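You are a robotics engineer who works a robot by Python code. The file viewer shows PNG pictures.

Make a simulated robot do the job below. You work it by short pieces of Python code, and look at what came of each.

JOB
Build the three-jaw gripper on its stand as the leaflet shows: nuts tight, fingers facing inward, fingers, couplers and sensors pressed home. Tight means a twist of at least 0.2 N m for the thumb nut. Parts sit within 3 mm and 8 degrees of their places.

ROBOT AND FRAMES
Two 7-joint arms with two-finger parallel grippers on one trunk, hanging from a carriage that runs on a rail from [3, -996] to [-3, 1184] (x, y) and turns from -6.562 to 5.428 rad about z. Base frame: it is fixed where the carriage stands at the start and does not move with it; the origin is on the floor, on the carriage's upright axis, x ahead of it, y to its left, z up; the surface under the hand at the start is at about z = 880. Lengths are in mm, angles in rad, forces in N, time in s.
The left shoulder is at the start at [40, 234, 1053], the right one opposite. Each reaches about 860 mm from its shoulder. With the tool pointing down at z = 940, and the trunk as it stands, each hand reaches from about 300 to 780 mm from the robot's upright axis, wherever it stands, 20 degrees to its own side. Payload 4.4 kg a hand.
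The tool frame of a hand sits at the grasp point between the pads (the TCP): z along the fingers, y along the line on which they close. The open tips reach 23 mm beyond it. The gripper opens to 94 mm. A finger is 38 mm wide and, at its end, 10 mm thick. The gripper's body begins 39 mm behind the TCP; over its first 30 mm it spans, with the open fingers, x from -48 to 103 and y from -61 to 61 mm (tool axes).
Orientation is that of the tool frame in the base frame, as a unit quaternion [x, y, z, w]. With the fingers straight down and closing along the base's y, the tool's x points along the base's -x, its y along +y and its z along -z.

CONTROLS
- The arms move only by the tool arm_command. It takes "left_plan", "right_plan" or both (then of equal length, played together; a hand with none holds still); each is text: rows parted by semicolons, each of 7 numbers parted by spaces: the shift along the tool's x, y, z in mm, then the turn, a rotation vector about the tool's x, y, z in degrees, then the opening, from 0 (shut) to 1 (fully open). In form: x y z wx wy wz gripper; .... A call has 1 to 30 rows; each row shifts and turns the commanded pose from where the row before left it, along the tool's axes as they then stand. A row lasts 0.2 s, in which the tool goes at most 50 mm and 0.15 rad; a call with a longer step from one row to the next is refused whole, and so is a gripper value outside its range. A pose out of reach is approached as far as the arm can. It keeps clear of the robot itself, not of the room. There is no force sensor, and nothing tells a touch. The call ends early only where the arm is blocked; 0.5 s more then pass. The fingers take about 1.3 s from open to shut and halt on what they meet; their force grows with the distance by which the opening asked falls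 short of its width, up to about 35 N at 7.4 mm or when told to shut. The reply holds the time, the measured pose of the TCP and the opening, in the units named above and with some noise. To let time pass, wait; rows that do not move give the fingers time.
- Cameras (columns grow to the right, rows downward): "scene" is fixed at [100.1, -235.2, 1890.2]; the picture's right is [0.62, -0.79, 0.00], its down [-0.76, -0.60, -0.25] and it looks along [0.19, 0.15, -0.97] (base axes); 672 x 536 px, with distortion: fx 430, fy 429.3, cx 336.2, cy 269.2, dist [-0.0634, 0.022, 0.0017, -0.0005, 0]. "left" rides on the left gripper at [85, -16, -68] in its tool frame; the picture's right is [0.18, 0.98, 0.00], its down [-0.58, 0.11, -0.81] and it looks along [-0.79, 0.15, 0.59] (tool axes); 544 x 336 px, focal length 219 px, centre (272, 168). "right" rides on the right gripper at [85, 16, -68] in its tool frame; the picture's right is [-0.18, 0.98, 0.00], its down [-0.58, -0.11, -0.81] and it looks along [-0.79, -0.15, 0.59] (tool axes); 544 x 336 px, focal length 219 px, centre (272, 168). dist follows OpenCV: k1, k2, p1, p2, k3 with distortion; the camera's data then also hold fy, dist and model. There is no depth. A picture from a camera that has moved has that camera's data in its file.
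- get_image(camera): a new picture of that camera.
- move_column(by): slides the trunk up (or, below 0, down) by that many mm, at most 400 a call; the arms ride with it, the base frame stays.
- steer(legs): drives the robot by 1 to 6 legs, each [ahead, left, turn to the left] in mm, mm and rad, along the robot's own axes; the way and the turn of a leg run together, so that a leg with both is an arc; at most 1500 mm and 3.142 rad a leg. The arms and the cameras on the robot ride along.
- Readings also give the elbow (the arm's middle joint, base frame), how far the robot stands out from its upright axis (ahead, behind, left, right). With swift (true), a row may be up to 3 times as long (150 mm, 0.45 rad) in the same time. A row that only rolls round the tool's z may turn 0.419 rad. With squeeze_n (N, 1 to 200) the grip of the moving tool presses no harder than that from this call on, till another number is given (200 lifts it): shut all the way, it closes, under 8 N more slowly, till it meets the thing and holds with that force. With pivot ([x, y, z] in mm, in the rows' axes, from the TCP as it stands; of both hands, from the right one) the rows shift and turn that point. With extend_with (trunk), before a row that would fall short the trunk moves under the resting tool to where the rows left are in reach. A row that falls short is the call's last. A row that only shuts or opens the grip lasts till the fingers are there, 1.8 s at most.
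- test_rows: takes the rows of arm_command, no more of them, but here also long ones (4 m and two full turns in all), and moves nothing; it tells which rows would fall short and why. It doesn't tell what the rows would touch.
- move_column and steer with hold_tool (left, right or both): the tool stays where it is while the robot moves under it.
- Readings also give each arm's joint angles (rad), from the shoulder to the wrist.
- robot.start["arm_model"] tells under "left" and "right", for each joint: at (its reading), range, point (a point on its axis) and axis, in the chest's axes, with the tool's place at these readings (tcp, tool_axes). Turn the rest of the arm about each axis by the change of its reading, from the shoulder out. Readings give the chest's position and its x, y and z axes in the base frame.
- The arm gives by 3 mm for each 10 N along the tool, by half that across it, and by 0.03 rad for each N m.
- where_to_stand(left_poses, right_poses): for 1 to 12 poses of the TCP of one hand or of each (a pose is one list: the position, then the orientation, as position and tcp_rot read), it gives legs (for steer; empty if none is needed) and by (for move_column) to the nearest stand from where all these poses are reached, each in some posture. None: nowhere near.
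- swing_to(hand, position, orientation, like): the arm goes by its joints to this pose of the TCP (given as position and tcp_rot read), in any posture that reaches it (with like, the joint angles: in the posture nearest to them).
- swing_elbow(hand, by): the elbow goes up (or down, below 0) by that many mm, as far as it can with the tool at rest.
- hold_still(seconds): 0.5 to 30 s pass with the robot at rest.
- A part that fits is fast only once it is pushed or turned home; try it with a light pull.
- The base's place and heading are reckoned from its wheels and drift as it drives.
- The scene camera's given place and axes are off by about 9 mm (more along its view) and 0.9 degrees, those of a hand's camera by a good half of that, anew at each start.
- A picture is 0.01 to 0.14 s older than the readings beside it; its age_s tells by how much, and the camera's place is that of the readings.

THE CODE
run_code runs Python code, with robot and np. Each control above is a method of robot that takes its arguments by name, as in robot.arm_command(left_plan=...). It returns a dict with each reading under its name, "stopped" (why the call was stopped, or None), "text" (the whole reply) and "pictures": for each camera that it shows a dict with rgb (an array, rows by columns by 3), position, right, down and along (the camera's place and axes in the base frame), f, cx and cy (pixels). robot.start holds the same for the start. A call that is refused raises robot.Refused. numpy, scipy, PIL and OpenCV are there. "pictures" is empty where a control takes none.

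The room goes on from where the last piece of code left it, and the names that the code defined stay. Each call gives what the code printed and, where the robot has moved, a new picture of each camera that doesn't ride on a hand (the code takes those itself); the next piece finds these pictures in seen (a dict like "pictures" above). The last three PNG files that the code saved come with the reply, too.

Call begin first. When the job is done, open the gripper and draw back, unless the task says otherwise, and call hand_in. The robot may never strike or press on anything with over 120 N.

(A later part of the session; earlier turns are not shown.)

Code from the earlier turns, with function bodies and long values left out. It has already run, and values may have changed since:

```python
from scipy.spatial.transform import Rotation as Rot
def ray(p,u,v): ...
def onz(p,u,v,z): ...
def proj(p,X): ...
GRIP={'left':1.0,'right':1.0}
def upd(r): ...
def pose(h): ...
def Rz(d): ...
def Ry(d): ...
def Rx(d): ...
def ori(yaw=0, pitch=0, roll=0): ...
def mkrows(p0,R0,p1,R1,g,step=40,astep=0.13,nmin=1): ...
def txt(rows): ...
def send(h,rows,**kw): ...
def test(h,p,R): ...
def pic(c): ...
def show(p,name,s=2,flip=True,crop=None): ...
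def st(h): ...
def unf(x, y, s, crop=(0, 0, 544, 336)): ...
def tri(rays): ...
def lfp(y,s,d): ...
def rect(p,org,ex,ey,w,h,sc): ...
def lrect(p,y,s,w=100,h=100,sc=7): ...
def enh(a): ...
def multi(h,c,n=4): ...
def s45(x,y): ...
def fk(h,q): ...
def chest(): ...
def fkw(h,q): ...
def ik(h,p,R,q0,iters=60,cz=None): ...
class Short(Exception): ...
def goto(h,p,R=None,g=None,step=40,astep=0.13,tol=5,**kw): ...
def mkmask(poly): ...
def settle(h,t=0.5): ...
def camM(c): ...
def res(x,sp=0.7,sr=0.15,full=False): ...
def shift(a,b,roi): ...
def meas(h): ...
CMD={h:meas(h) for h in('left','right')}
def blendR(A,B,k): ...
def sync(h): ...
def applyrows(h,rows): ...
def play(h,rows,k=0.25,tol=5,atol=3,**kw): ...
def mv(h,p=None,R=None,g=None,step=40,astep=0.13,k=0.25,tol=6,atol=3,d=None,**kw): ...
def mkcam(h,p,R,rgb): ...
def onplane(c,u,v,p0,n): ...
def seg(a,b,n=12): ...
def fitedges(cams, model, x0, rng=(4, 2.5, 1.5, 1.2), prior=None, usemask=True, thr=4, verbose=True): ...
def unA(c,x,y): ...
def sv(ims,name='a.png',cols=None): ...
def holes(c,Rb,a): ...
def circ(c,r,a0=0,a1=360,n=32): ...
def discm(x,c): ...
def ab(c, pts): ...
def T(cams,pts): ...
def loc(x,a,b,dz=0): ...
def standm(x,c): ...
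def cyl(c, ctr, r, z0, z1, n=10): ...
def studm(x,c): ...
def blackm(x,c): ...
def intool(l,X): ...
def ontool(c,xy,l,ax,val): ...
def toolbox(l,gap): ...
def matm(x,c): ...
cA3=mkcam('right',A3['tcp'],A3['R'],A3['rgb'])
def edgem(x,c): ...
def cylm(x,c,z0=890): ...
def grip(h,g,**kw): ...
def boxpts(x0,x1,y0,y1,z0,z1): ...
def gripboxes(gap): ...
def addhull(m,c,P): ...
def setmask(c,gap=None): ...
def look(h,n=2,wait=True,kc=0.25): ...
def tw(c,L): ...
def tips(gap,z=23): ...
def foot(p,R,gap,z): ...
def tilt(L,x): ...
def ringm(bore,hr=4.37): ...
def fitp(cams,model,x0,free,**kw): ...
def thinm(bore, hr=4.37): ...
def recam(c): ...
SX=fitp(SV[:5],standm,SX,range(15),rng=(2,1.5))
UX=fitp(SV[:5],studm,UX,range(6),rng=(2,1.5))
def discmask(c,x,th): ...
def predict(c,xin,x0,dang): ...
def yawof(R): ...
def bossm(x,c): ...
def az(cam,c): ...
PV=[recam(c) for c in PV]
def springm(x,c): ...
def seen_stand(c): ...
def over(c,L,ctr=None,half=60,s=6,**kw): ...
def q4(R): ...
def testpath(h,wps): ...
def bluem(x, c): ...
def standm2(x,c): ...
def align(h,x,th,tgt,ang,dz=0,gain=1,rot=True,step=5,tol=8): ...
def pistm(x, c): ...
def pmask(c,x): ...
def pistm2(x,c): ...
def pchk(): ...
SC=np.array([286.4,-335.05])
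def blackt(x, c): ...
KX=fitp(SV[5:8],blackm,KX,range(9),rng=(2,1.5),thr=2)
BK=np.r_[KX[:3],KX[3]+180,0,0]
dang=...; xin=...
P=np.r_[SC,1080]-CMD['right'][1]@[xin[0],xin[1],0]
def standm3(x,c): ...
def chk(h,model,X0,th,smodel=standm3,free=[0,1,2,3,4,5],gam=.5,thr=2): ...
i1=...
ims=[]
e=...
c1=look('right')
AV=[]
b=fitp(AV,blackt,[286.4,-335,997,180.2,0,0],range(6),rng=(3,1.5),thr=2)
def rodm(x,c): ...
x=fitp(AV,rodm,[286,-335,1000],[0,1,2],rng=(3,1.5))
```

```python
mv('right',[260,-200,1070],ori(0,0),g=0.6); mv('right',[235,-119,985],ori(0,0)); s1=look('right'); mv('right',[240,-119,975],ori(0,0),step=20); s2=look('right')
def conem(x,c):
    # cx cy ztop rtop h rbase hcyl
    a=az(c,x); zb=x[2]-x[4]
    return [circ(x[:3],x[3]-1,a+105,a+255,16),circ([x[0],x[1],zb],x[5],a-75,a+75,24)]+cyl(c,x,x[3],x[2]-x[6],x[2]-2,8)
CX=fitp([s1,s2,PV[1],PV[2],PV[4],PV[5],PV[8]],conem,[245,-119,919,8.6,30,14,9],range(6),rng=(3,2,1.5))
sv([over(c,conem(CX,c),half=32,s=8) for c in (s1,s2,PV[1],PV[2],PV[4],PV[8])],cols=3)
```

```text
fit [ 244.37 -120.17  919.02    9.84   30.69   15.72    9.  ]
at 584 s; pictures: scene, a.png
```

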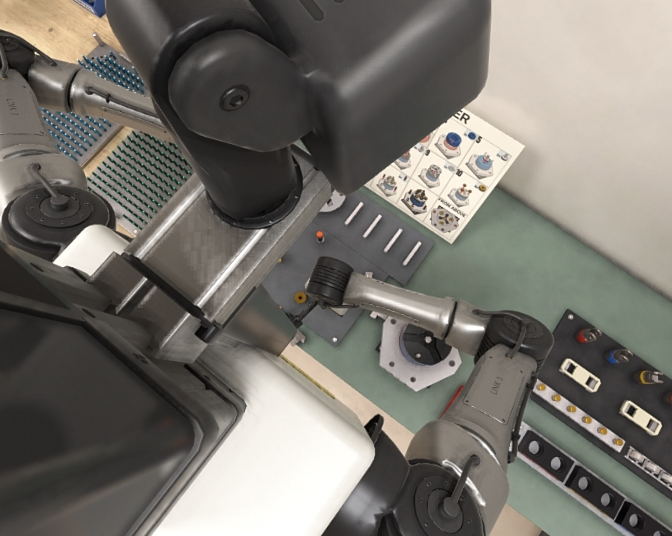

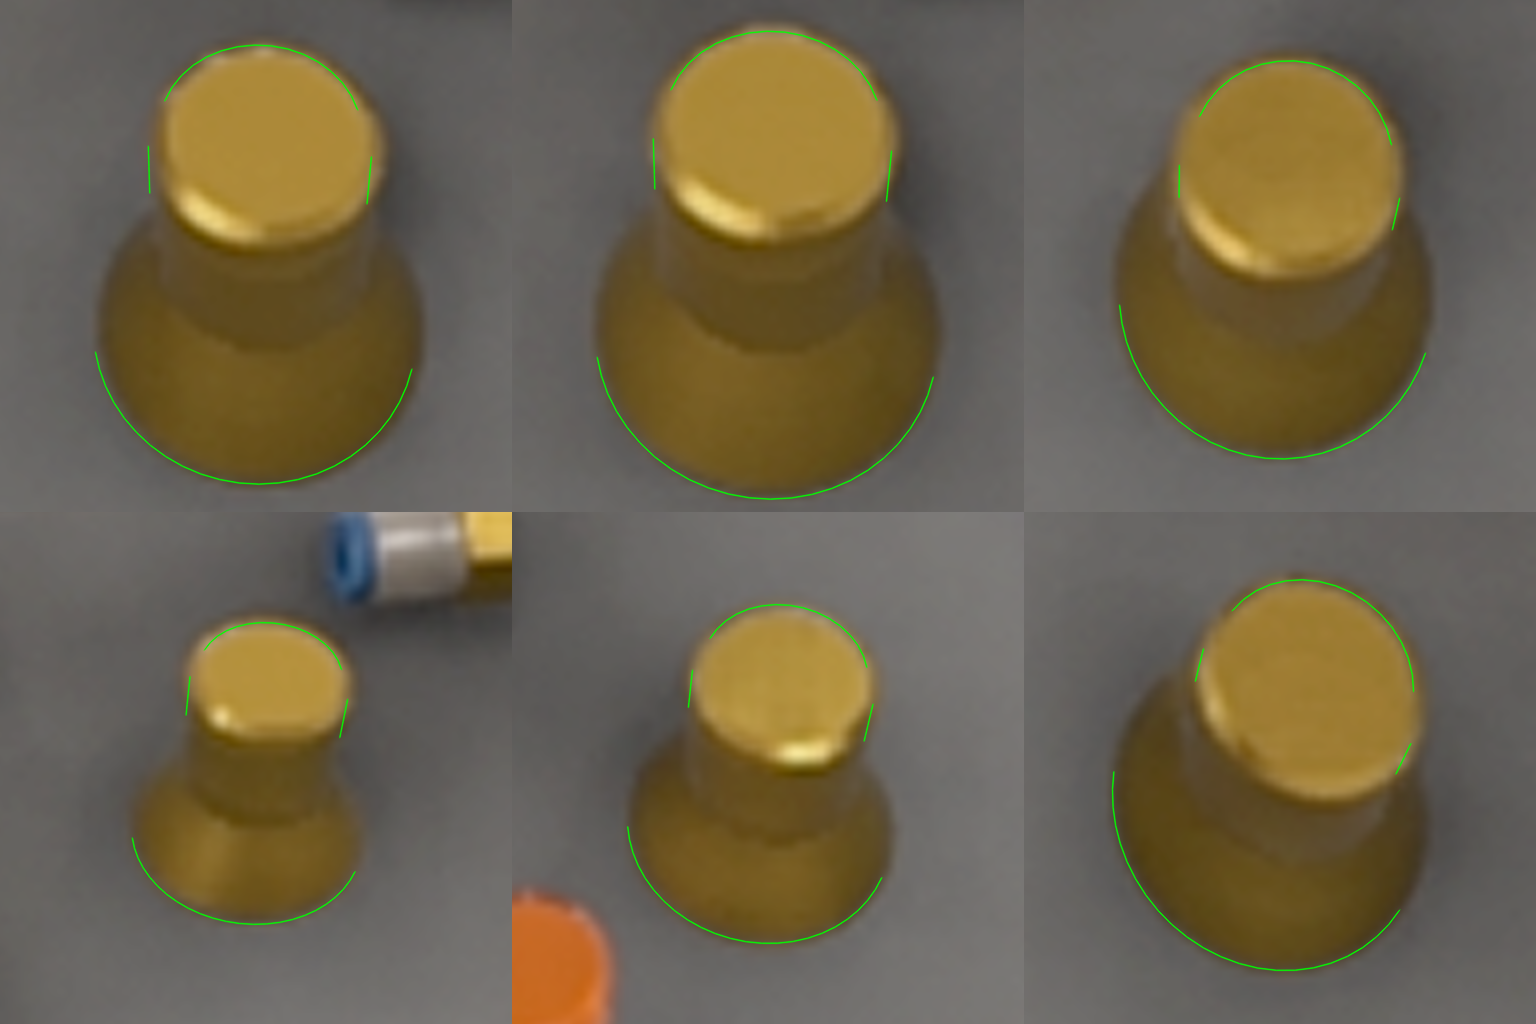

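```python
mv('right',[CX[0],CX[1],952],ori(0,0),g=0.33); c=look('right'); x=fitp([c],conem,CX,[0,1],rng=(3,1.5)); e=x[:2]-c['tcp'][:2]; print(e)
mv('right',d=[e[0]*.7,e[1]*.7,930-CMD['right'][0][2]],k=0,step=8); c0=look('right'); x0=fitp([c0],conem,CX,[0,1],rng=(3,1.5)); print(intool(c0,x0[:3]))
print(grip('right',0,squeeze_n=25)); mv('right',d=[0,0,20],k=0,step=8); c2=look('right')
xin=intool(c0,x0[:3]); xin[1]=0
x=fitp([c2],conem,np.r_[c2['tcp']+c2['R']@xin,CX[3:]],[0,1],rng=(2,1.5)); xin=intool(c2,x[:3]); print(xin,c2['gap'])
i0=over(c2,conem(x,c2),half=70,s=5)
mv('right',d=[0,0,50],step=25); mv('right',[260,-200,1080],ori(-30),step=30); R=ori(-60); P=np.r_[287.1,-335,1080]-R@[xin[0],xin[1],0]
mv('right',P,R,step=30); mv('right',np.r_[P[:2],1052],step=15)
def hullmask(c,*Ps):
    m=c['mask'].copy()
    for P in Ps: addhull(m,c,P)
    return dict(c,mask=m)
BKS=np.array([287.3,-334.9,996.5,180.15,0,0])
def cchk():
    c=look('right'); x=fitp([c],conem,np.r_[c['tcp']+c['R']@xin,CX[3:]],[0,1],rng=(2,1.5),verbose=False)
    b=fitp([hullmask(c,np.vstack([circ(x[:3],11),circ(x[:3]-[0,0,31],17.5)]))],blackt,BKS,[0,1],rng=(3,1.5),verbose=False,thr=2)
    print('cone',x[:3],intool(c,x[:3]),'guide',b[:2],'err',x[:2]-b[:2],c['tcp']-CMD['right'][0])
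    return c,x,b,over(c,conem(x,c)+blackt(b,c)+rodm(np.r_[b[:2],1000],c),ctr=x[:3]-[0,0,20],half=70,s=5,gam=.5)
c,x,b,i1=cchk(); sv([i0,i1])
```

```text
fit [ 244.19 -120.03  919.02    9.84   30.69   15.72    9.  ]
[-0.42  1.1 ]
fit [ 243.38 -119.74  919.02    9.84   30.69   15.72    9.  ]
[ 1.11 -0.55 12.04]
18.4
fit [ 243.65 -119.8   938.45    9.84   30.69   15.72    9.  ]
[ 1.01 -0.17 12.04] 18.4
cone [ 287.05 -334.23 1041.01] [ 1.45  0.32 12.04] guide [ 286.8 -334.6] err [0.25 0.36] [-0.22  0.27  0.79]
at 594 s; pictures: scene, a.png
```

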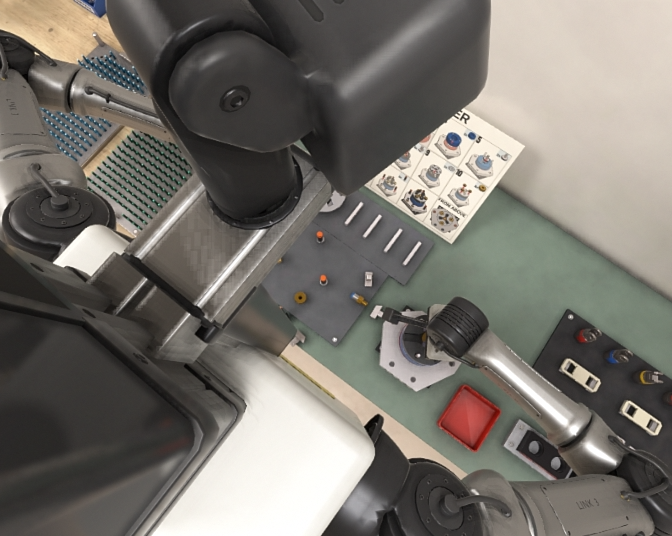

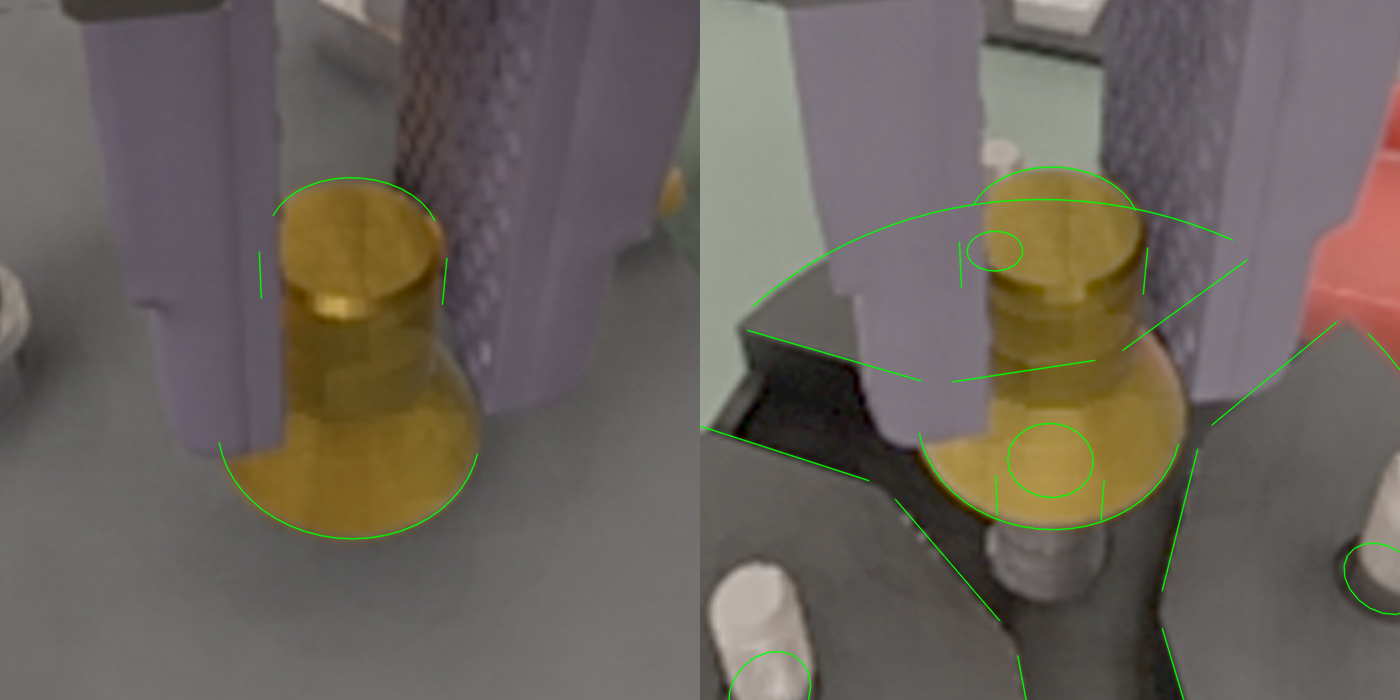

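```python
mv('right',d=[-0.2,-0.4,-8],k=0,step=4); c,x,b,i1=cchk(); e=b[:2]-x[:2]
if np.linalg.norm(e)>0.8: mv('right',d=np.r_[e*.7,0],k=0); c,x,b,i1=cchk()
ims=[]
for dz in(-7,-6,-3,-2,-2,-2):
    mv('right',d=[0,0,dz],k=0,step=3,tol=8); c,x,b,i=cchk(); ims.append(i)
    if c['tcp'][2]-CMD['right'][0][2]>1.8: break
sv([i1,ims[-1]])
```

```text
cone [ 287.85 -335.03 1033.1 ] [ 1.12 -0.1  12.04] guide [ 287.6  -335.02] err [ 0.26 -0.01] [0.98 0.38 0.88]
cone [ 287.7  -334.7  1025.71] [ 1.44  0.21 12.04] guide [ 287.21 -334.85] err [0.49 0.14] [0.72 0.26 0.49]
cone [ 286.36 -336.01 1019.27] [ 1.06 -0.82 12.04] guide [ 286.59 -334.62] err [-0.23 -1.39] [ 0.09 -0.18  0.05]
cone [ 286.31 -336.52 1016.87] [ 1.   -0.93 12.04] guide [ 287.   -335.35] err [-0.7  -1.18] [ 0.1  -0.62  0.65]
cone [ 287.44 -335.86 1014.63] [ 0.83 -0.16 12.04] guide [ 287.62 -334.76] err [-0.18 -1.09] [ 0.47 -0.18  0.41]
cone [ 286.56 -336.35 1013.62] [ 0.77 -0.53 12.04] guide [ 286.69 -334.82] err [-0.13 -1.53] [-0.1  -0.45  1.4 ]
cone [ 286.37 -336.71 1014.11] [ 0.85 -0.74 12.04] guide [ 286.84 -335.3 ] err [-0.47 -1.41] [-0.08 -0.77  3.89]
at 603 s; pictures: scene, a.png
```

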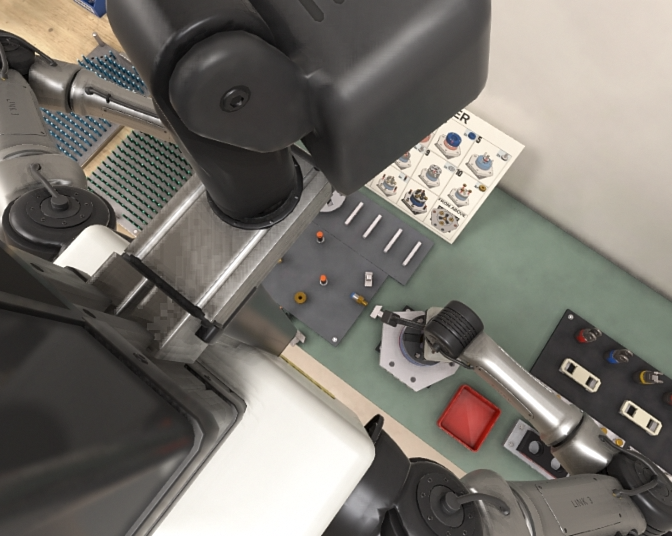

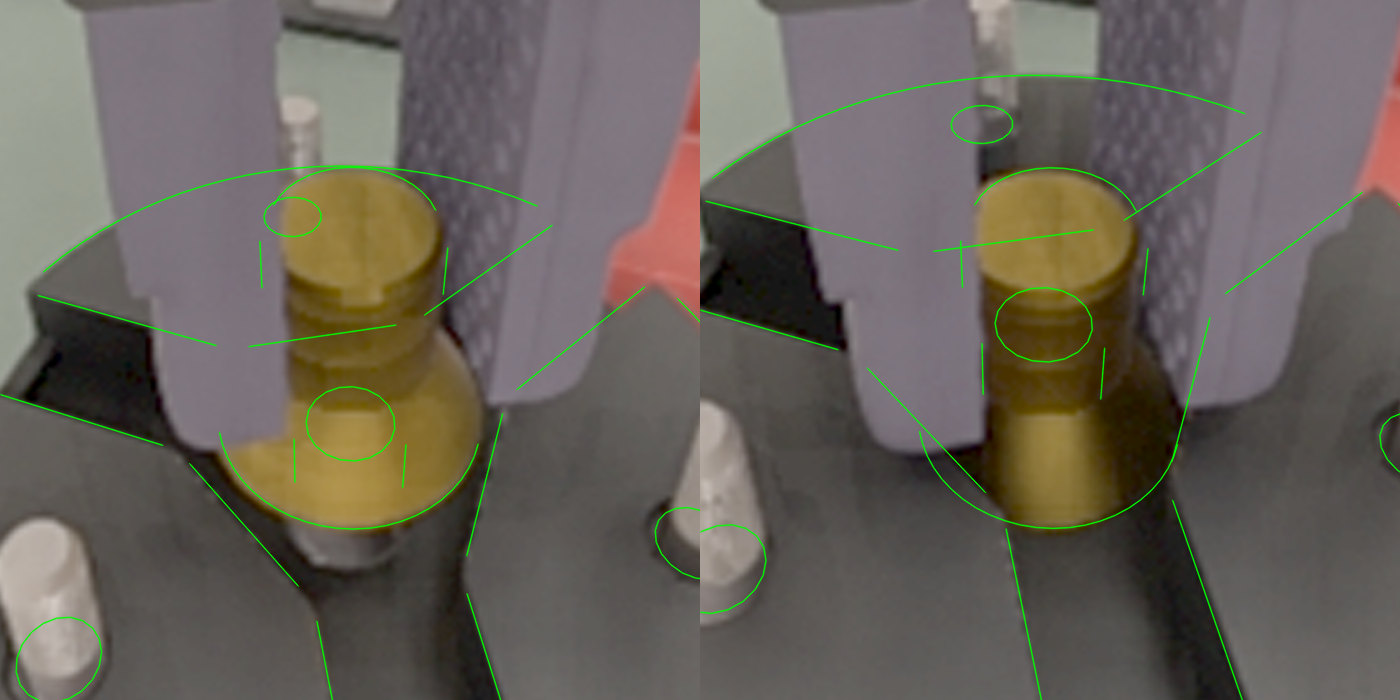

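```python
mv('right',d=[0.2,0.8,3.3],k=0); print(grip('right',0.3)); mv('right',d=[0,0,55],k=0,step=12)
mv('right',[287,-333,1068],ori(-60,-8),g=0.7); a1=look('right'); mv('right',[287,-335,1068],ori(50,-8)); a2=look('right')
print(fitp([a1,a2],lambda x,c:conem(x,c)[:1]+conem(x,c)[2:],np.r_[287,-335,1014,CX[3:]],[0,1,2],rng=(2,1.5),verbose=False))
mv('right',[330,-190,1060],ori(30,-5)); JV=[]
for yw in(30,-30,-80,-140):
    mv('right',np.array([343,-150,978])+Rz(yw)@[-5,0,0],ori(yw,0),g=0.7); JV.append(look('right',3))
sv([over(c,None,ctr=[343,-150,905],half=32,s=8,gam=.6) for c in JV]+[over(c,None,ctr=[287,-335,1000],half=64,s=4,gam=.5) for c in (a1,a2)],cols=3)
```

```text
28.6
[ 287.64 -336.06 1013.06    9.84   30.69   15.72    9.  ]
at 621 s; pictures: scene, a.png
```

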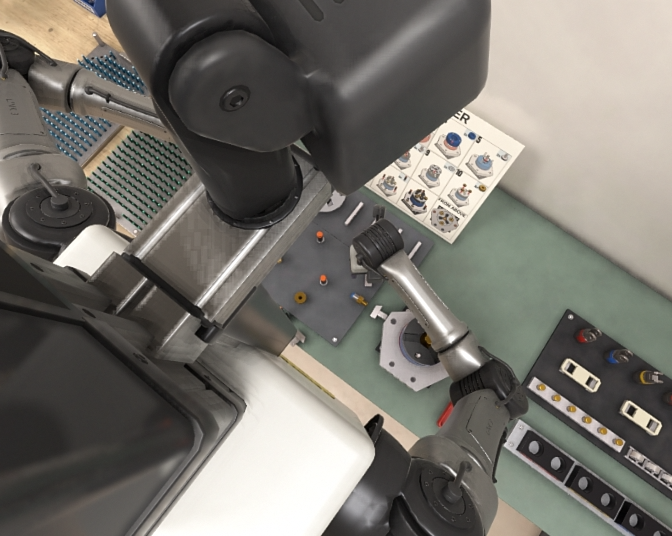

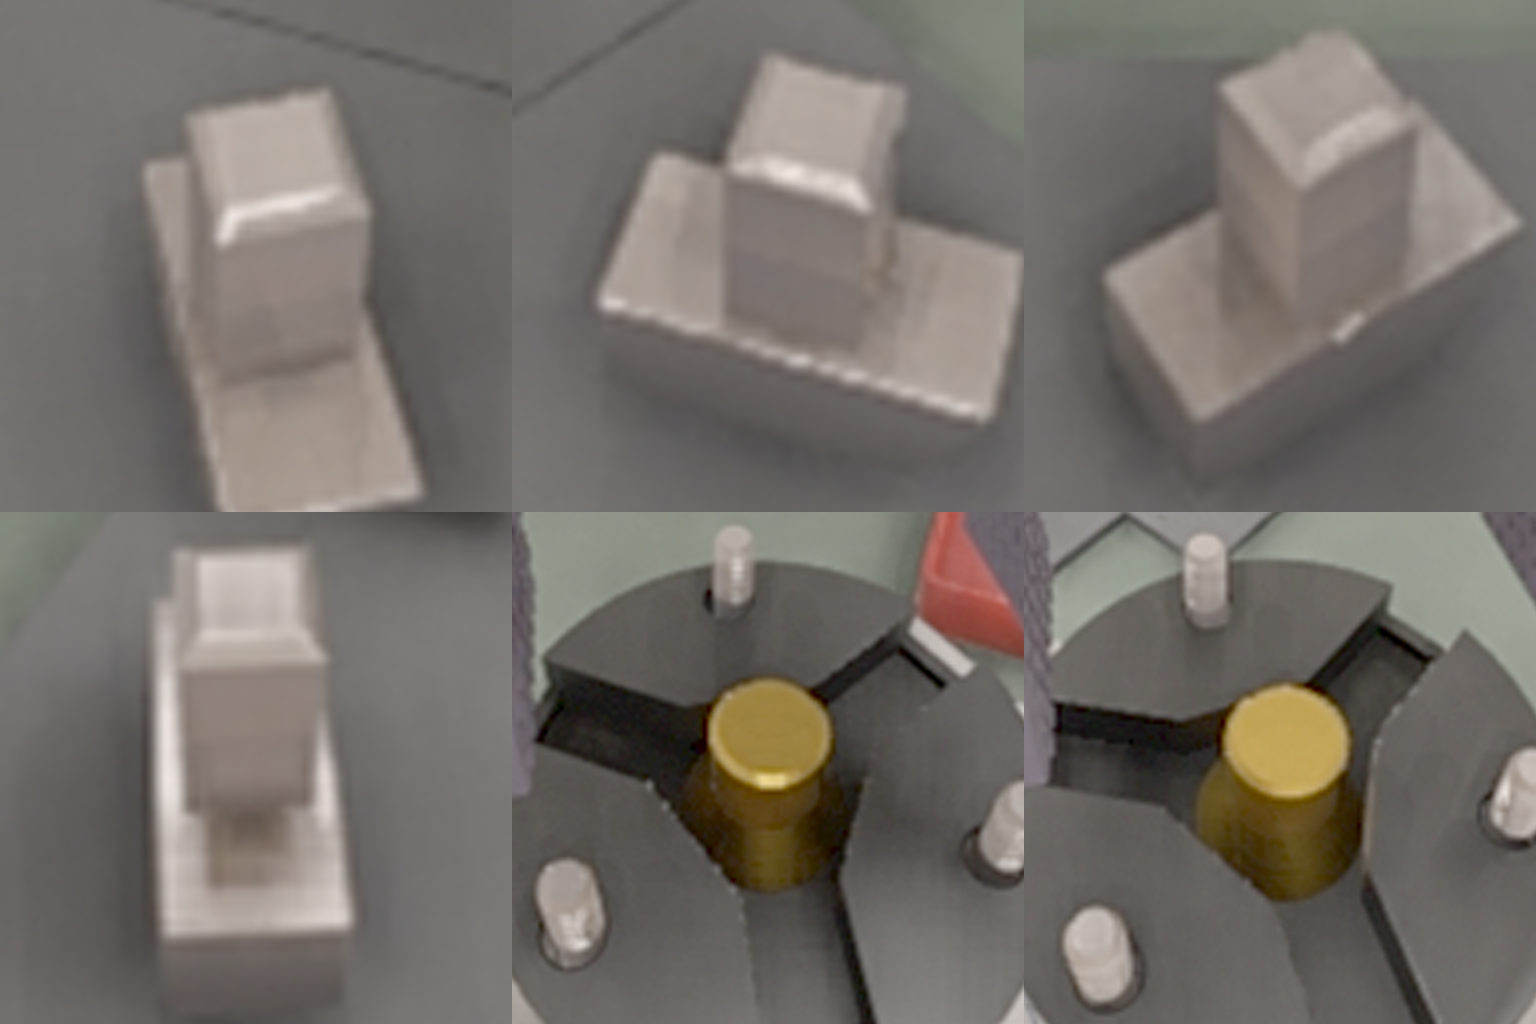

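```python
from scipy.spatial import ConvexHull
def posemat(x): return Rz(x[3])@Ry(x[5])@Rx(x[4])
def hulledges(V):
    H=ConvexHull(V); E=set()
    for i,(s,nb) in enumerate(zip(H.simplices,H.neighbors)):
        for k in range(3):
            if H.equations[i,:3]@H.equations[nb[k],:3]<0.995: E.add(tuple(sorted(np.delete(s,k))))
    return sorted(E),H.equations
def solid(parts,x0,cams,ds=1.0,trim=0.8):
    # parts(x)-> list of vertex arrays in the body frame; visibility frozen at x0
    x0=np.array(x0,float); R=posemat(x0); Vs=[v@R.T+x0[:3] for v in parts(x0)]; HEs=[hulledges(v) for v in Vs]; vis={}
    for c in cams:
        o=c['position']; S=[]
        for pi,(V,(E,_)) in enumerate(zip(Vs,HEs)):
            for a,b in E:
                Ln=np.linalg.norm(V[a]-V[b])
                if Ln<2*trim+1.5: continue
                t=np.linspace(trim/Ln,1-trim/Ln,max(3,int(Ln/ds))); P=V[a]+t[:,None]*(V[b]-V[a]); ok=np.ones(len(t),bool)
                for _,eq in HEs:
                    D=o-P; den=D@eq[:,:3].T; num=-(P@eq[:,:3].T+eq[:,3]+0.02)
                    with np.errstate(divide='ignore',invalid='ignore'): tt=num/den
                    lo=np.maximum(np.where(den<0,tt,-9).max(1),0); hi=np.minimum(np.where(den>0,tt,9).min(1),1)
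                    ok&=~(hi>lo)
                idx=np.where(ok)[0]
                for run in np.split(idx,np.where(np.diff(idx)>1)[0]+1):
                    if len(run)>=3: S.append((pi,a,b,t[run]))
        vis[id(c['rgb'])]=S
    def m(x,c):
        R=posemat(x); Vs=[v@R.T+np.array(x[:3]) for v in parts(x)]
        return [Vs[pi][a]+t[:,None]*(Vs[pi][b]-Vs[pi][a]) for pi,a,b,t in vis[id(c['rgb'])]]
    return m
def fits(cams,parts,x0,free,rngs=((4,3),(2,1.5)),**kw):
    x=np.array(x0,float); v=kw.pop('verbose',True)
    for rg in rngs: x=fitp(cams,solid(parts,x,cams),x,free,rng=rg,verbose=False,**kw)
    if v: print('fit',x)
    return x
def drawS(c,parts,x): return solid(parts,x,[c],trim=0.1)(x,c)
def jawp(x):
    Lo,Li,Lb,hw,hb,pu,pv,hp=x[6:14]; ch=1.3
    base=np.array([[u,v,w] for v in(-hw,hw) for u,w in[(Lo,0),(-Li,0),(-Lb,-hb),(Lo,-hb)]])
    post=np.array([[su*(pu-d),sv_*(pv-d),w] for su in(1,-1) for sv_ in(1,-1) for d,w in[(0,0),(0,hp-ch),(ch,hp)]])
    return [base,post]
def Tp(cams,xy,cell=512,cols=3): return tri([ray(c,*unA(c,x%cell,y%cell)) for c,(x,y) in zip(cams,xy)])[0]
a=Tp(JV[1:4],[(600,300),(1200,420),(352,925)]); b=Tp(JV[:3],[(218,512),(993,417),(1522,220)]); t=Tp(JV,[(275,155),(815,115),(1325,95),(248,590)]); print(a,b,t)
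u=np.degrees(np.arctan2(*(a-b)[1::-1])); print(u,np.linalg.norm(a-b))
J1=fits(JV,jawp,[t[0],t[1],901,u,0,0,16,19,12,7.5,12.5,5.5,5.5,t[2]-901],[0,1,2,3,6,7,8,9,10,11,12,13],rngs=((3,2),(1.5,1.2)),thr=3)
sv([over(c,drawS(c,jawp,J1),half=36,s=7,gam=.6) for c in JV],cols=2)
```

```text
[ 350.26 -136.86  902.34] [ 325.5  -142.16  935.59] [ 340.1  -152.42  924.87]
12.083060950018382 41.7925224117549
fit [ 340.41 -152.34  900.57   19.64    0.      0.     16.85   18.49   13.38    8.07   10.93    6.14    7.     23.69]
at 621 s; pictures: a.png
```

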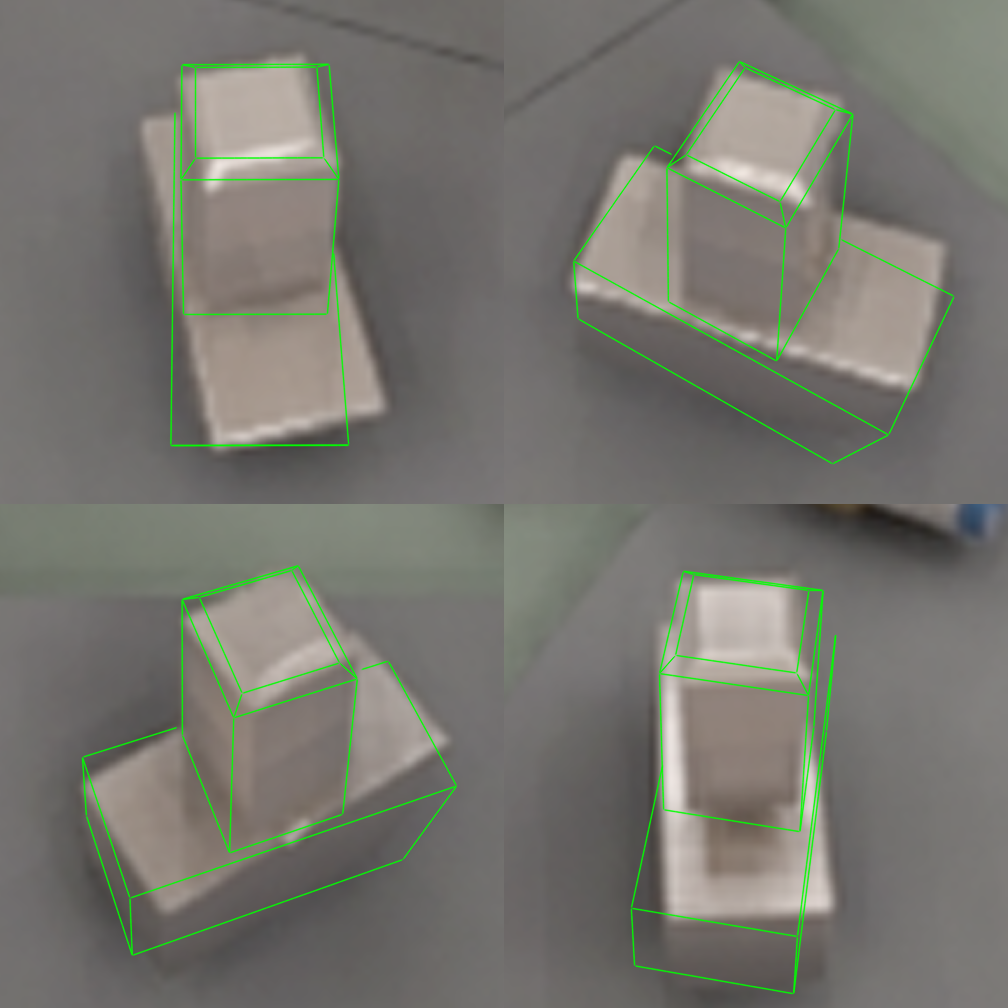

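```python
J1=fits(JV,jawp,[340.3,-152.4,901.5,32,0,0,16,19,12,7.5,13,5.5,5.5,23],[0,1,2,3,6,7,8,9,10,11,12,13],rngs=((3,2),(2,1.5),(1.5,1.2)),thr=3)
sv([over(c,drawS(c,jawp,J1),half=36,s=5.5,gam=.6) for c in JV],cols=4)
print('j2 post tip',T([PV[0],PV[4],PV[5]],[(396,268),(795,472),(1370,498)]),'base',T([PV[0],PV[4],PV[5]],[(361,253),(781,481),(1359,510)]),T([PV[0],PV[4],PV[5]],[(384,299),(809,481),(1390,506)]))
print('j3',T([PV[2],PV[3],PV[4]],[(1389,313),(351,592),(990,570)]),T([PV[2],PV[3],PV[4]],[(1409,276),(329,562),(958,552)]),T([PV[2],PV[3]],[(1364,279),(324,601)]))
```

```text
fit [ 340.29 -152.43  902.07   31.82    0.      0.     16.98   18.08    5.65    8.13   11.74    6.02    6.13   22.48]
j2 post tip (array([ 291.31, -239.83,  890.67]), [2.7190969649570085, 1.0285265408961353, 1.9543809880632228]) base (array([ 307.25, -218.39,  893.07]), [1.1477117197978597, 1.2405672252705717, 0.9012404379548667]) (array([ 272.7 , -218.22,  894.6 ]), [1.9841211945562656, 1.5286639072549923, 1.1361230382985137])
j3 (array([109.87, -99.11, 895.13]), [0.37709105396173376, 1.396404616344914, 1.2258646649383806]) (array([ 128.81, -119.68,  895.21]), [0.6951913664891008, 1.432402431712569, 1.3137786557781224]) (array([132.24, -85.8 , 898.09]), [0.23030571195995755, 0.23030571195994065])
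at 621 s; pictures: a.png
```

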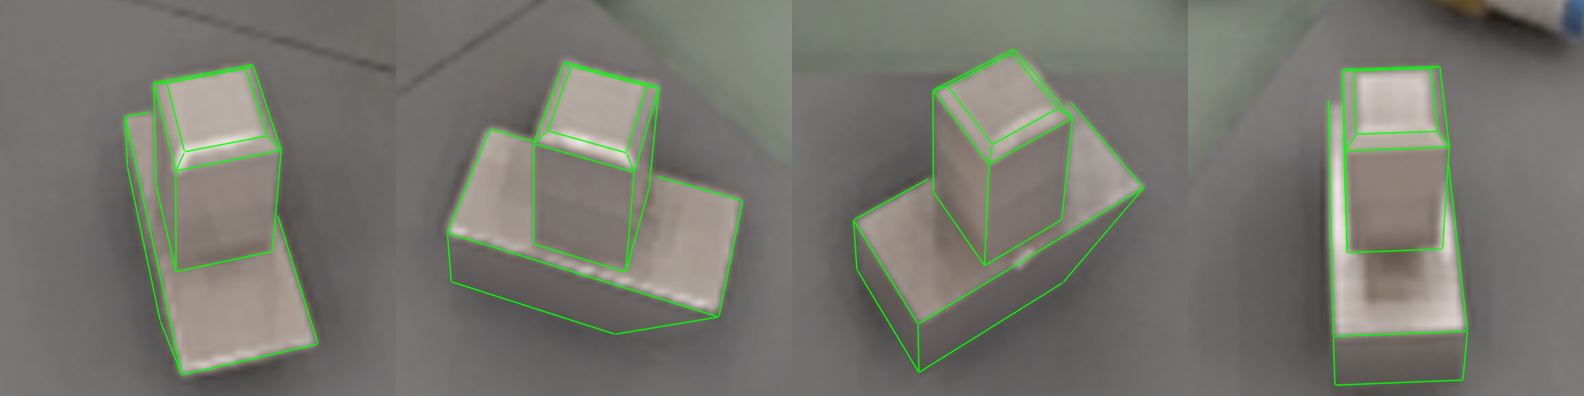

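```python
JD=np.array([17,18,11,8,13,6,6,22.3])
J2=fits([PV[0],PV[4],PV[5]],jawp,np.r_[289.5,-218,887,180,-90,0,JD],[0,1,2,3,4,8,10],rngs=((4,3),(2,1.5),(1.5,1.2)),thr=3)
J3=fits([PV[2],PV[3],PV[4],cA3],jawp,np.r_[131,-102,889,84,-90,0,JD],[0,1,2,3,4,8,9,10,11,12,13],rngs=((4,3),(2,1.5),(1.5,1.2)),thr=3)
sv([over(c,drawS(c,jawp,J2),half=36,s=7,gam=.6) for c in (PV[0],PV[4],PV[5])]+[over(c,drawS(c,jawp,J3),half=36,s=7,gam=.6) for c in (PV[2],PV[3],PV[4])],cols=3)
print(fitp(AV,blackm,np.r_[287.3,-334.9,996.5,0.15,KX[4:]],[0,1,2,3,5,6],rng=(2,1.5),thr=2,verbose=False))
```

```text
fit [ 290.12 -219.17  887.86  185.71  -87.97    0.     17.     18.     11.95    8.     13.82    6.      6.     22.3 ]
fit [ 130.36 -101.95  888.99   83.07  -88.21    0.     17.     18.     11.7     7.86   13.15    6.31    5.42   22.26]
[ 287.52 -334.98  995.85    0.13    4.39    8.43   19.66   15.32    7.95]
at 621 s; pictures: a.png
```

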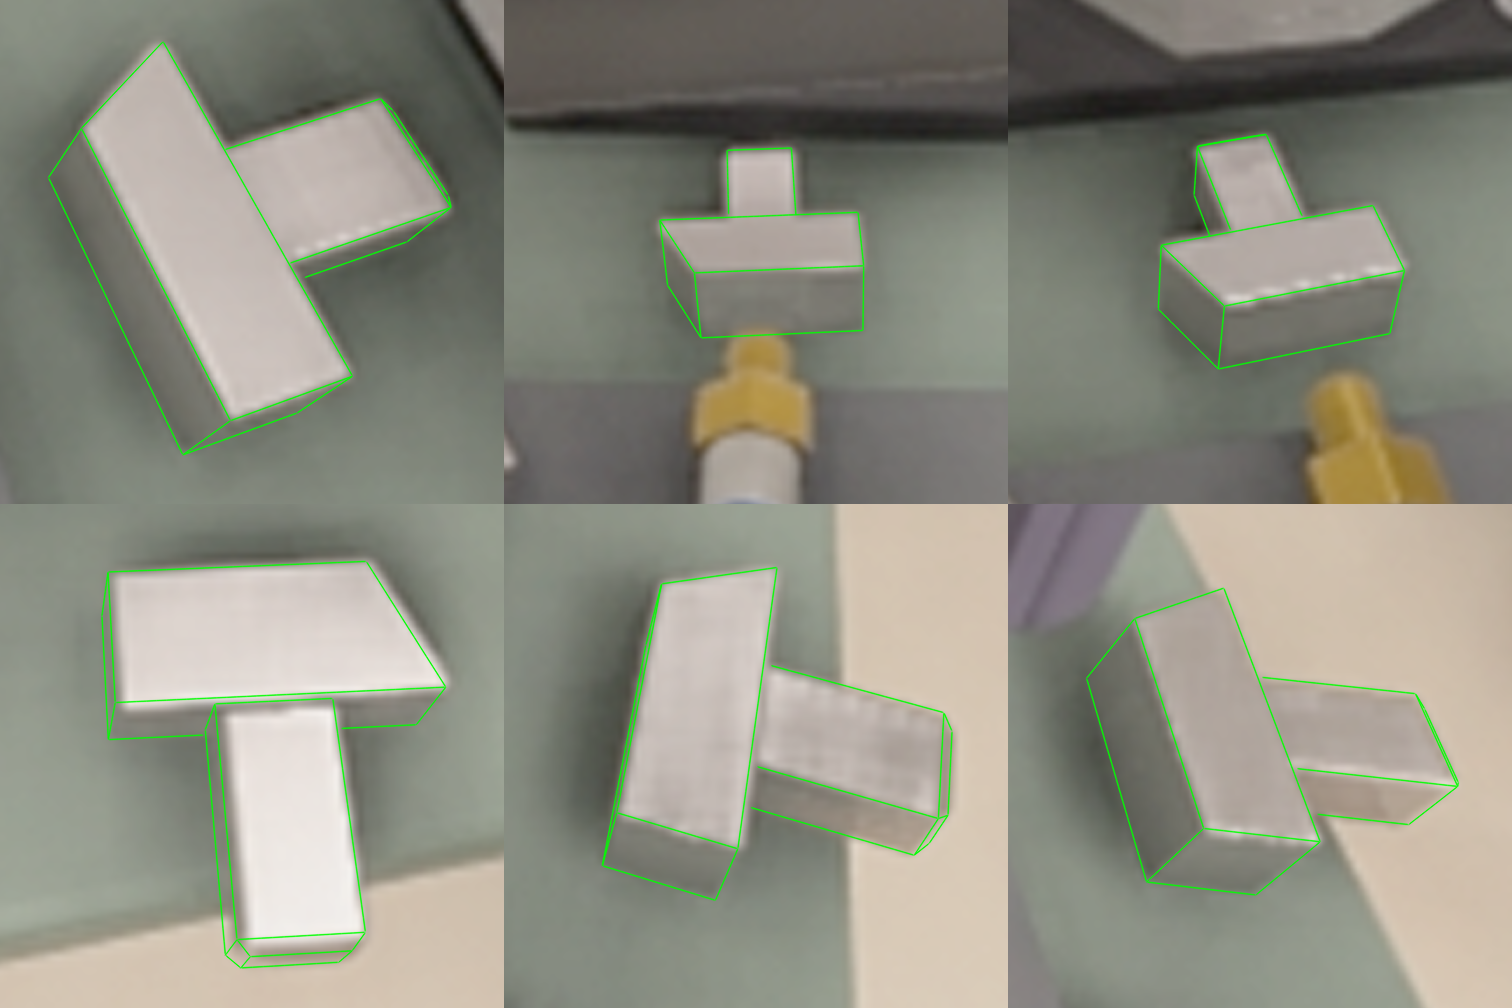

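```python
JD=np.array([17,18,11.8,7.9,13,6,6,22.3])
def dirv(a): return np.array([np.cos(np.radians(a)),np.sin(np.radians(a)),0])
def wrap(a,lo=-260): return (a-lo)%360+lo
def turn(h,p,yaw,**kw):
    # go to an upright pose by way of the unwrapped yaw
    y0=wrap(yawof(CMD[h][1]),-270 if h=='right' else -180); p0=CMD[h][0].copy(); n=int(abs(yaw-y0)//120)+1
    for i in range(1,n+1): e=mv(h,p0+(np.array(p,float)-p0)*i/n,ori(y0+(yaw-y0)*i/n),**kw)
    return e
def pickjaw(J):
    global xin,dang
    J=np.r_[J[:6],JD]; yw=wrap(J[3]-180,-270); P=J[:3]+4*dirv(J[3])
    turn('right',[P[0],P[1],985],yw,g=0.3); mv('right',[P[0],P[1],956],step=15)
    c=look('right'); x=fits([c],jawp,J,[0,1,3],rngs=((3,2),(1.5,1.2)),thr=3); e=(x[:3]+4*dirv(x[3])-c['tcp'])[:2]; print(e)
    mv('right',R=ori(wrap(x[3]-180,-270)),d=[e[0]*.7,e[1]*.7,J[2]+29-CMD['right'][0][2]],k=0,step=8); c0=look('right'); x0=fits([c0],jawp,x,[0,1],rngs=((2.5,1.5),),thr=3)
    xin=intool(c0,x0[:3]); print(xin)
    print(grip('right',0,squeeze_n=25)); mv('right',d=[0,0,25],k=0,step=8); c2=look('right'); xin[1]=0
    x=fits([c2],jawp,np.r_[c2['tcp']+c2['R']@xin,yawof(c2['R'])+180,0,0,JD],[0,1],rngs=((2,1.5),),thr=3); xin=intool(c2,x[:3]); print(xin,c2['gap'])
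    return over(c2,drawS(c2,jawp,x),half=60,s=6)
i0=pickjaw(J1)
def jchk(ga):
    c=look('right'); x=np.r_[c['tcp']+c['R']@xin,yawof(c['R'])+180,0,0,JD]; R=posemat(x)
    cm=hullmask(c,*[(v*1.1)@R.T+x[:3] for v in jawp(x)],np.vstack([circ([287.4,-335.5,1015],11),circ([287.4,-335.5,997],11)]),*[np.vstack([circ(q,5),circ(q-[0,0,21],5)]) for q in holes(np.r_[SC,1017],41,180.2)])
    b=fitp([cm],blackt,BKS,[0,1,3],rng=(3,1.5),verbose=False,thr=2); g=ga+b[3]-180
    d=x[:3]-b[:3]; rad,tan=d@dirv(g),d@dirv(g+90); da=(x[3]-g+180)%360-180
    print('radial %.2f tang %.2f dang %.2f top %.1f'%(rad,tan,da,x[2]),b[:4],c['tcp']-CMD['right'][0])
    return c,x,np.array([rad,tan,da]),over(c,drawS(c,jawp,x)+blackt(b,c),ctr=x[:3],half=60,s=6,gam=.5)
def overgroove(ga):
    mv('right',d=[0,0,1075-CMD['right'][0][2]],step=30); yw=wrap(ga+180.15,-270); R=ori(yw)
    P=BKS[:3]+29*dirv(ga)-R@[xin[0],0,0]
    turn('right',[P[0],P[1],1080],yw,step=30); mv('right',[P[0],P[1],996.5+13+4+xin[2]],step=12)
overgroove(0); c,x,e,i1=jchk(0); sv([i0,i1]); st('right')
```

```text
fit [ 340.28 -152.8   902.07   31.73    0.      0.     17.     18.     11.8     7.9    13.      6.      6.     22.3 ]
[-0.11 -0.54]
fit [ 340.25 -152.48  902.07   31.73    0.      0.     17.     18.     11.8     7.9    13.      6.      6.     22.3 ]
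[-4.3  -0.13 29.07]
11.1
fit [ 341.06 -154.13  927.01   31.86    0.      0.     17.     18.     11.8     7.9    13.      6.      6.     22.3 ]
[-4.31  0.1  29.07] 11.1
radial 29.37 tang 0.94 dang -0.56 top 1014.0 [ 286.84 -335.29  996.5   180.63] [0.05 0.69 0.65]
right [ 319.8 -334.1 1043. ] z [ 0.  0. -1.] y [ 0. -1.  0.] gap 11.1 q [0.548, 0.84, -1.206, 2.203, -2.349, 1.576, 1.223] el [189.5, -633.0, 1224.2]
at 634 s; pictures: scene, a.png
```

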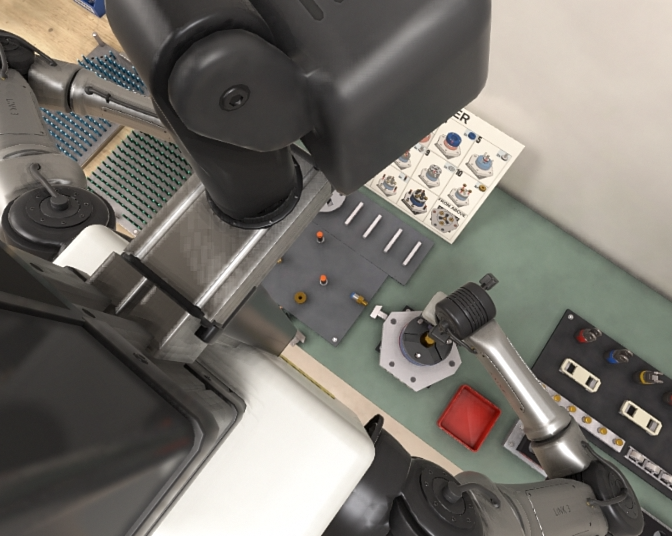

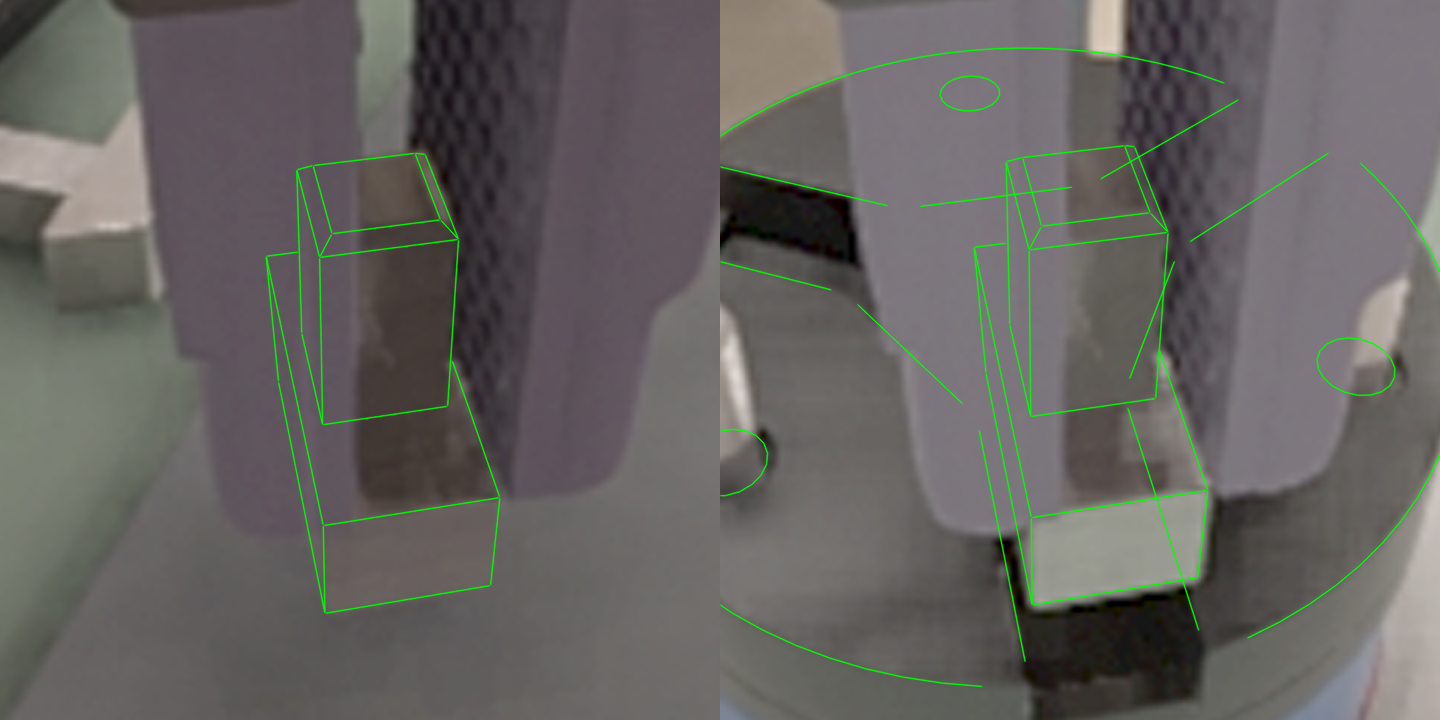

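```python
def insertjaw(ga,rad=29.0):
    ims=[]
    for i in range(5):
        c,x,e,im=jchk(ga)
        if abs(e[1])<0.4 and abs(e[0]-rad)<0.9 and abs(e[2])<1: break
        mv('right',R=Rz(-e[2]*.6*(abs(e[2])>.7))@CMD['right'][1],d=-0.75*(e[1]*dirv(ga+90)+(e[0]-rad)*dirv(ga)),k=0)
    ims.append(im)
    mv('right',d=[0,0,996.5+13-2.5-x[2]],k=0,step=2.5,tol=8); c,x,e,im=jchk(ga); ims.append(im)
    for i in range(4):
        if x[2]<1008.4: break
        mv('right',d=-np.sign(e[1])*max(abs(e[1]),0.7)*dirv(ga+90),k=0,tol=8); c,x,e,im=jchk(ga)
    if x[2]>=1008.4: sv(ims+[im]); raise Short('jaw held up')
    for dz in(-8,-2.5,-1.5,-1.5):
        mv('right',d=[0,0,dz],k=0,step=3,tol=8); c,x,e,im=jchk(ga)
        if c['tcp'][2]-CMD['right'][0][2]>1.6: break
    sv(ims[1:]+[im]); return x
x=insertjaw(0)
```

```text
radial 29.42 tang 0.88 dang -0.60 top 1014.1 [ 286.8  -335.25  996.5   180.66] [0.06 0.69 0.71]
radial 29.48 tang -0.81 dang -0.67 top 1014.1 [ 286.79 -335.24  996.5   180.7 ] [ 0.43 -0.32  0.71]
radial 29.54 tang -0.63 dang -0.62 top 1014.1 [ 286.64 -335.18  996.5   180.67] [ 0.7  -0.72  0.71]
radial 28.30 tang 0.39 dang -1.00 top 1014.1 [ 287.4  -335.3   996.5   181.05] [ 0.56 -0.13  0.74]
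radial 29.12 tang -1.19 dang -0.56 top 1013.9 [ 287.17 -334.54  996.5   181.36] [ 0.71 -0.41  0.47]
radial 29.96 tang 1.03 dang 0.33 top 1010.3 [ 287.12 -334.73  996.5   180.45] [1.67 0.17 3.73]
radial 29.74 tang 0.52 dang -0.33 top 1009.8 [ 287.54 -334.53  996.5   181.1 ] [1.81 1.1  3.27]
radial 29.81 tang 0.25 dang -0.43 top 1009.8 [ 287.52 -334.45  996.5   181.2 ] [1.84 1.66 3.27]
radial 29.91 tang -0.05 dang -0.28 top 1010.0 [ 287.38 -334.37  996.5   181.02] [1.79 1.99 3.51]
radial 30.02 tang -0.30 dang -0.45 top 1009.9 [ 287.25 -334.55  996.5   181.27] [1.81 1.03 3.41]
Traceback (most recent call last):
  File "code76", line 18, in <module>
    x=insertjaw(0)
  File "code76", line 13, in insertjaw
    if x[2]>=1008.4: sv(ims+[im]); raise Short('jaw held up')
                                   ^^^^^^^^^^^^^^^^^^^^^^^^^^
Short: jaw held up
at 643 s; pictures: scene
```

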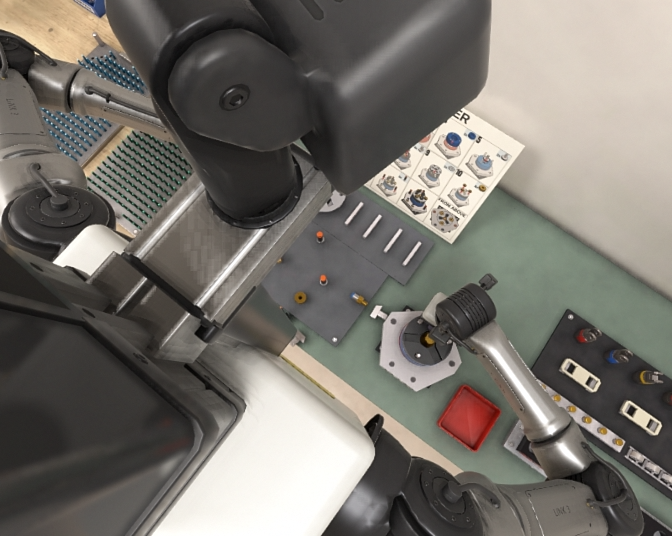

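```python
c=look('right',4); x=np.r_[c['tcp']+c['R']@xin,yawof(c['R'])+180,0,0,JD]
sv([over(c,None,ctr=x[:3]+[10,0,-6],half=45,s=9,gam=.5),over(c,drawS(c,jawp,x),ctr=x[:3]+[10,0,-6],half=45,s=9,gam=.5)]); print(c['R'].round(3))
```

```text
[[ 1.    0.01  0.  ]
 [ 0.01 -1.    0.01]
 [ 0.   -0.01 -1.  ]]
at 644 s; pictures: scene, a.png
```

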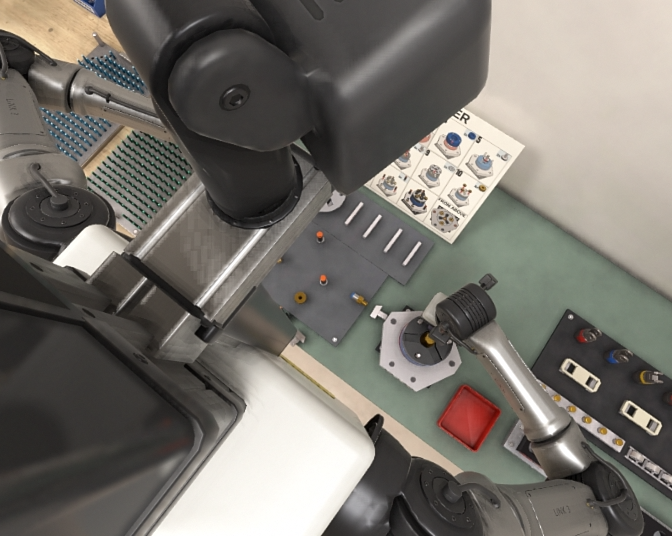

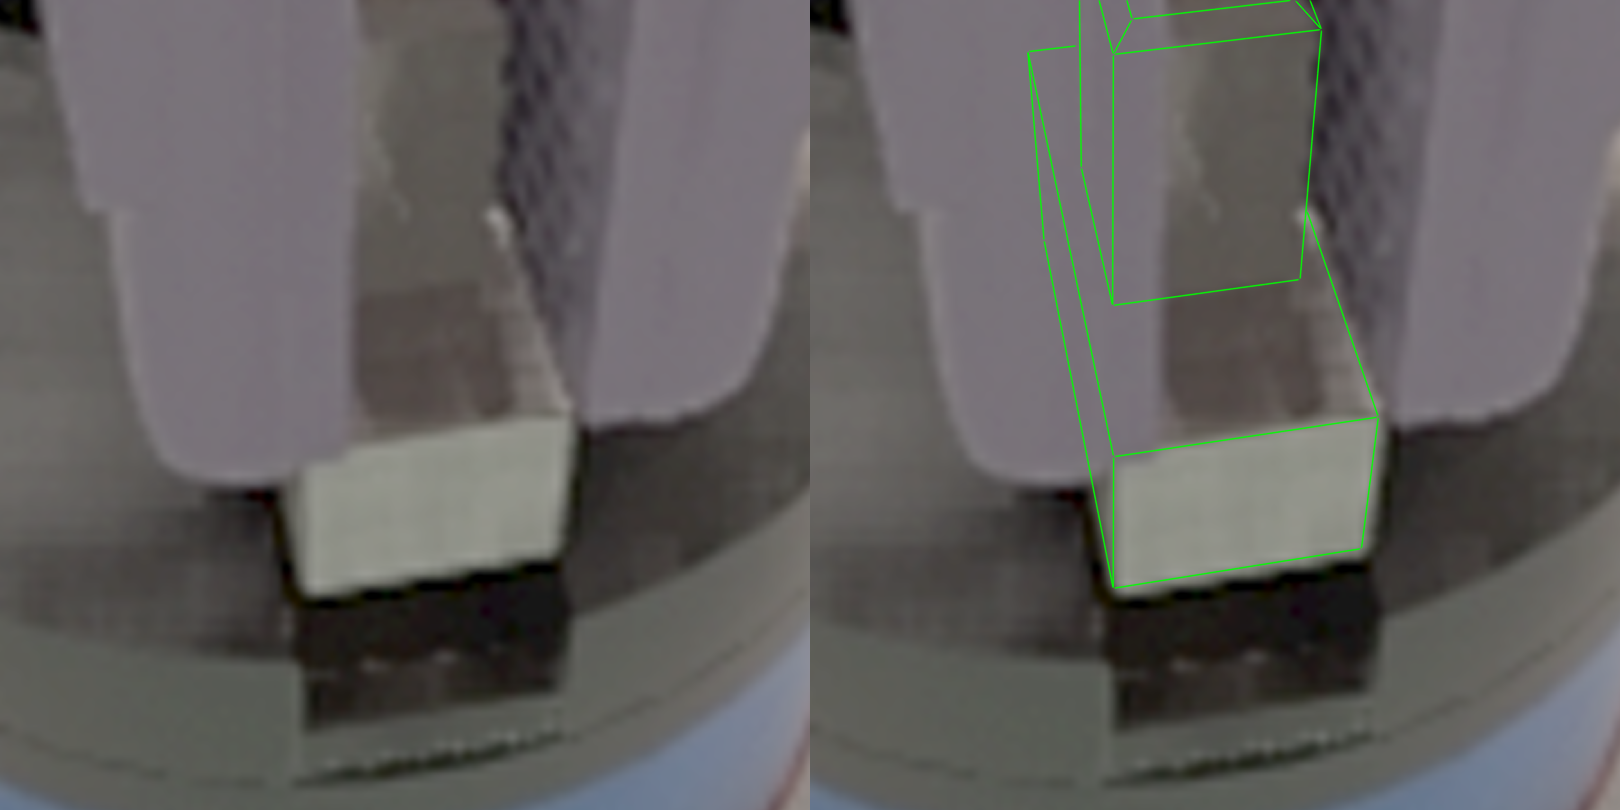

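```python
def rel(h,ds,k=0,tol=8,atol=4,**kw):
    # ds: list of (world shift, world rotvec deg or None)
    p,R=CMD[h]; rows=[]
    for d,w in ds:
        w=np.zeros(3) if w is None else np.array(w,float)
        rows.append(list(R.T@np.array(d,float))+list(R.T@w)+[GRIP[h]]); R=Rot.from_rotvec(np.radians(w)).as_matrix()@R
    return play(h,rows,k,tol,atol,**kw)
mv('right',R=Rz(0.4)@CMD['right'][1],d=[-0.5,0,1.5],k=0); c,x,e,im=jchk(0)
t=dirv(90)
for s,n in((1,5),(-1,10),(1,10)):
    if x[2]<1008.9: break
    rel('right',[(s*0.35*t,None)]*n); c,x,e,im=jchk(0)
sv([im])
```

```text
radial 27.81 tang -0.02 dang 0.67 top 1008.0 [ 287.34 -335.5   996.5   180.62] [ 0.09  0.21 -0.  ]
at 644 s; pictures: scene, a.png
```

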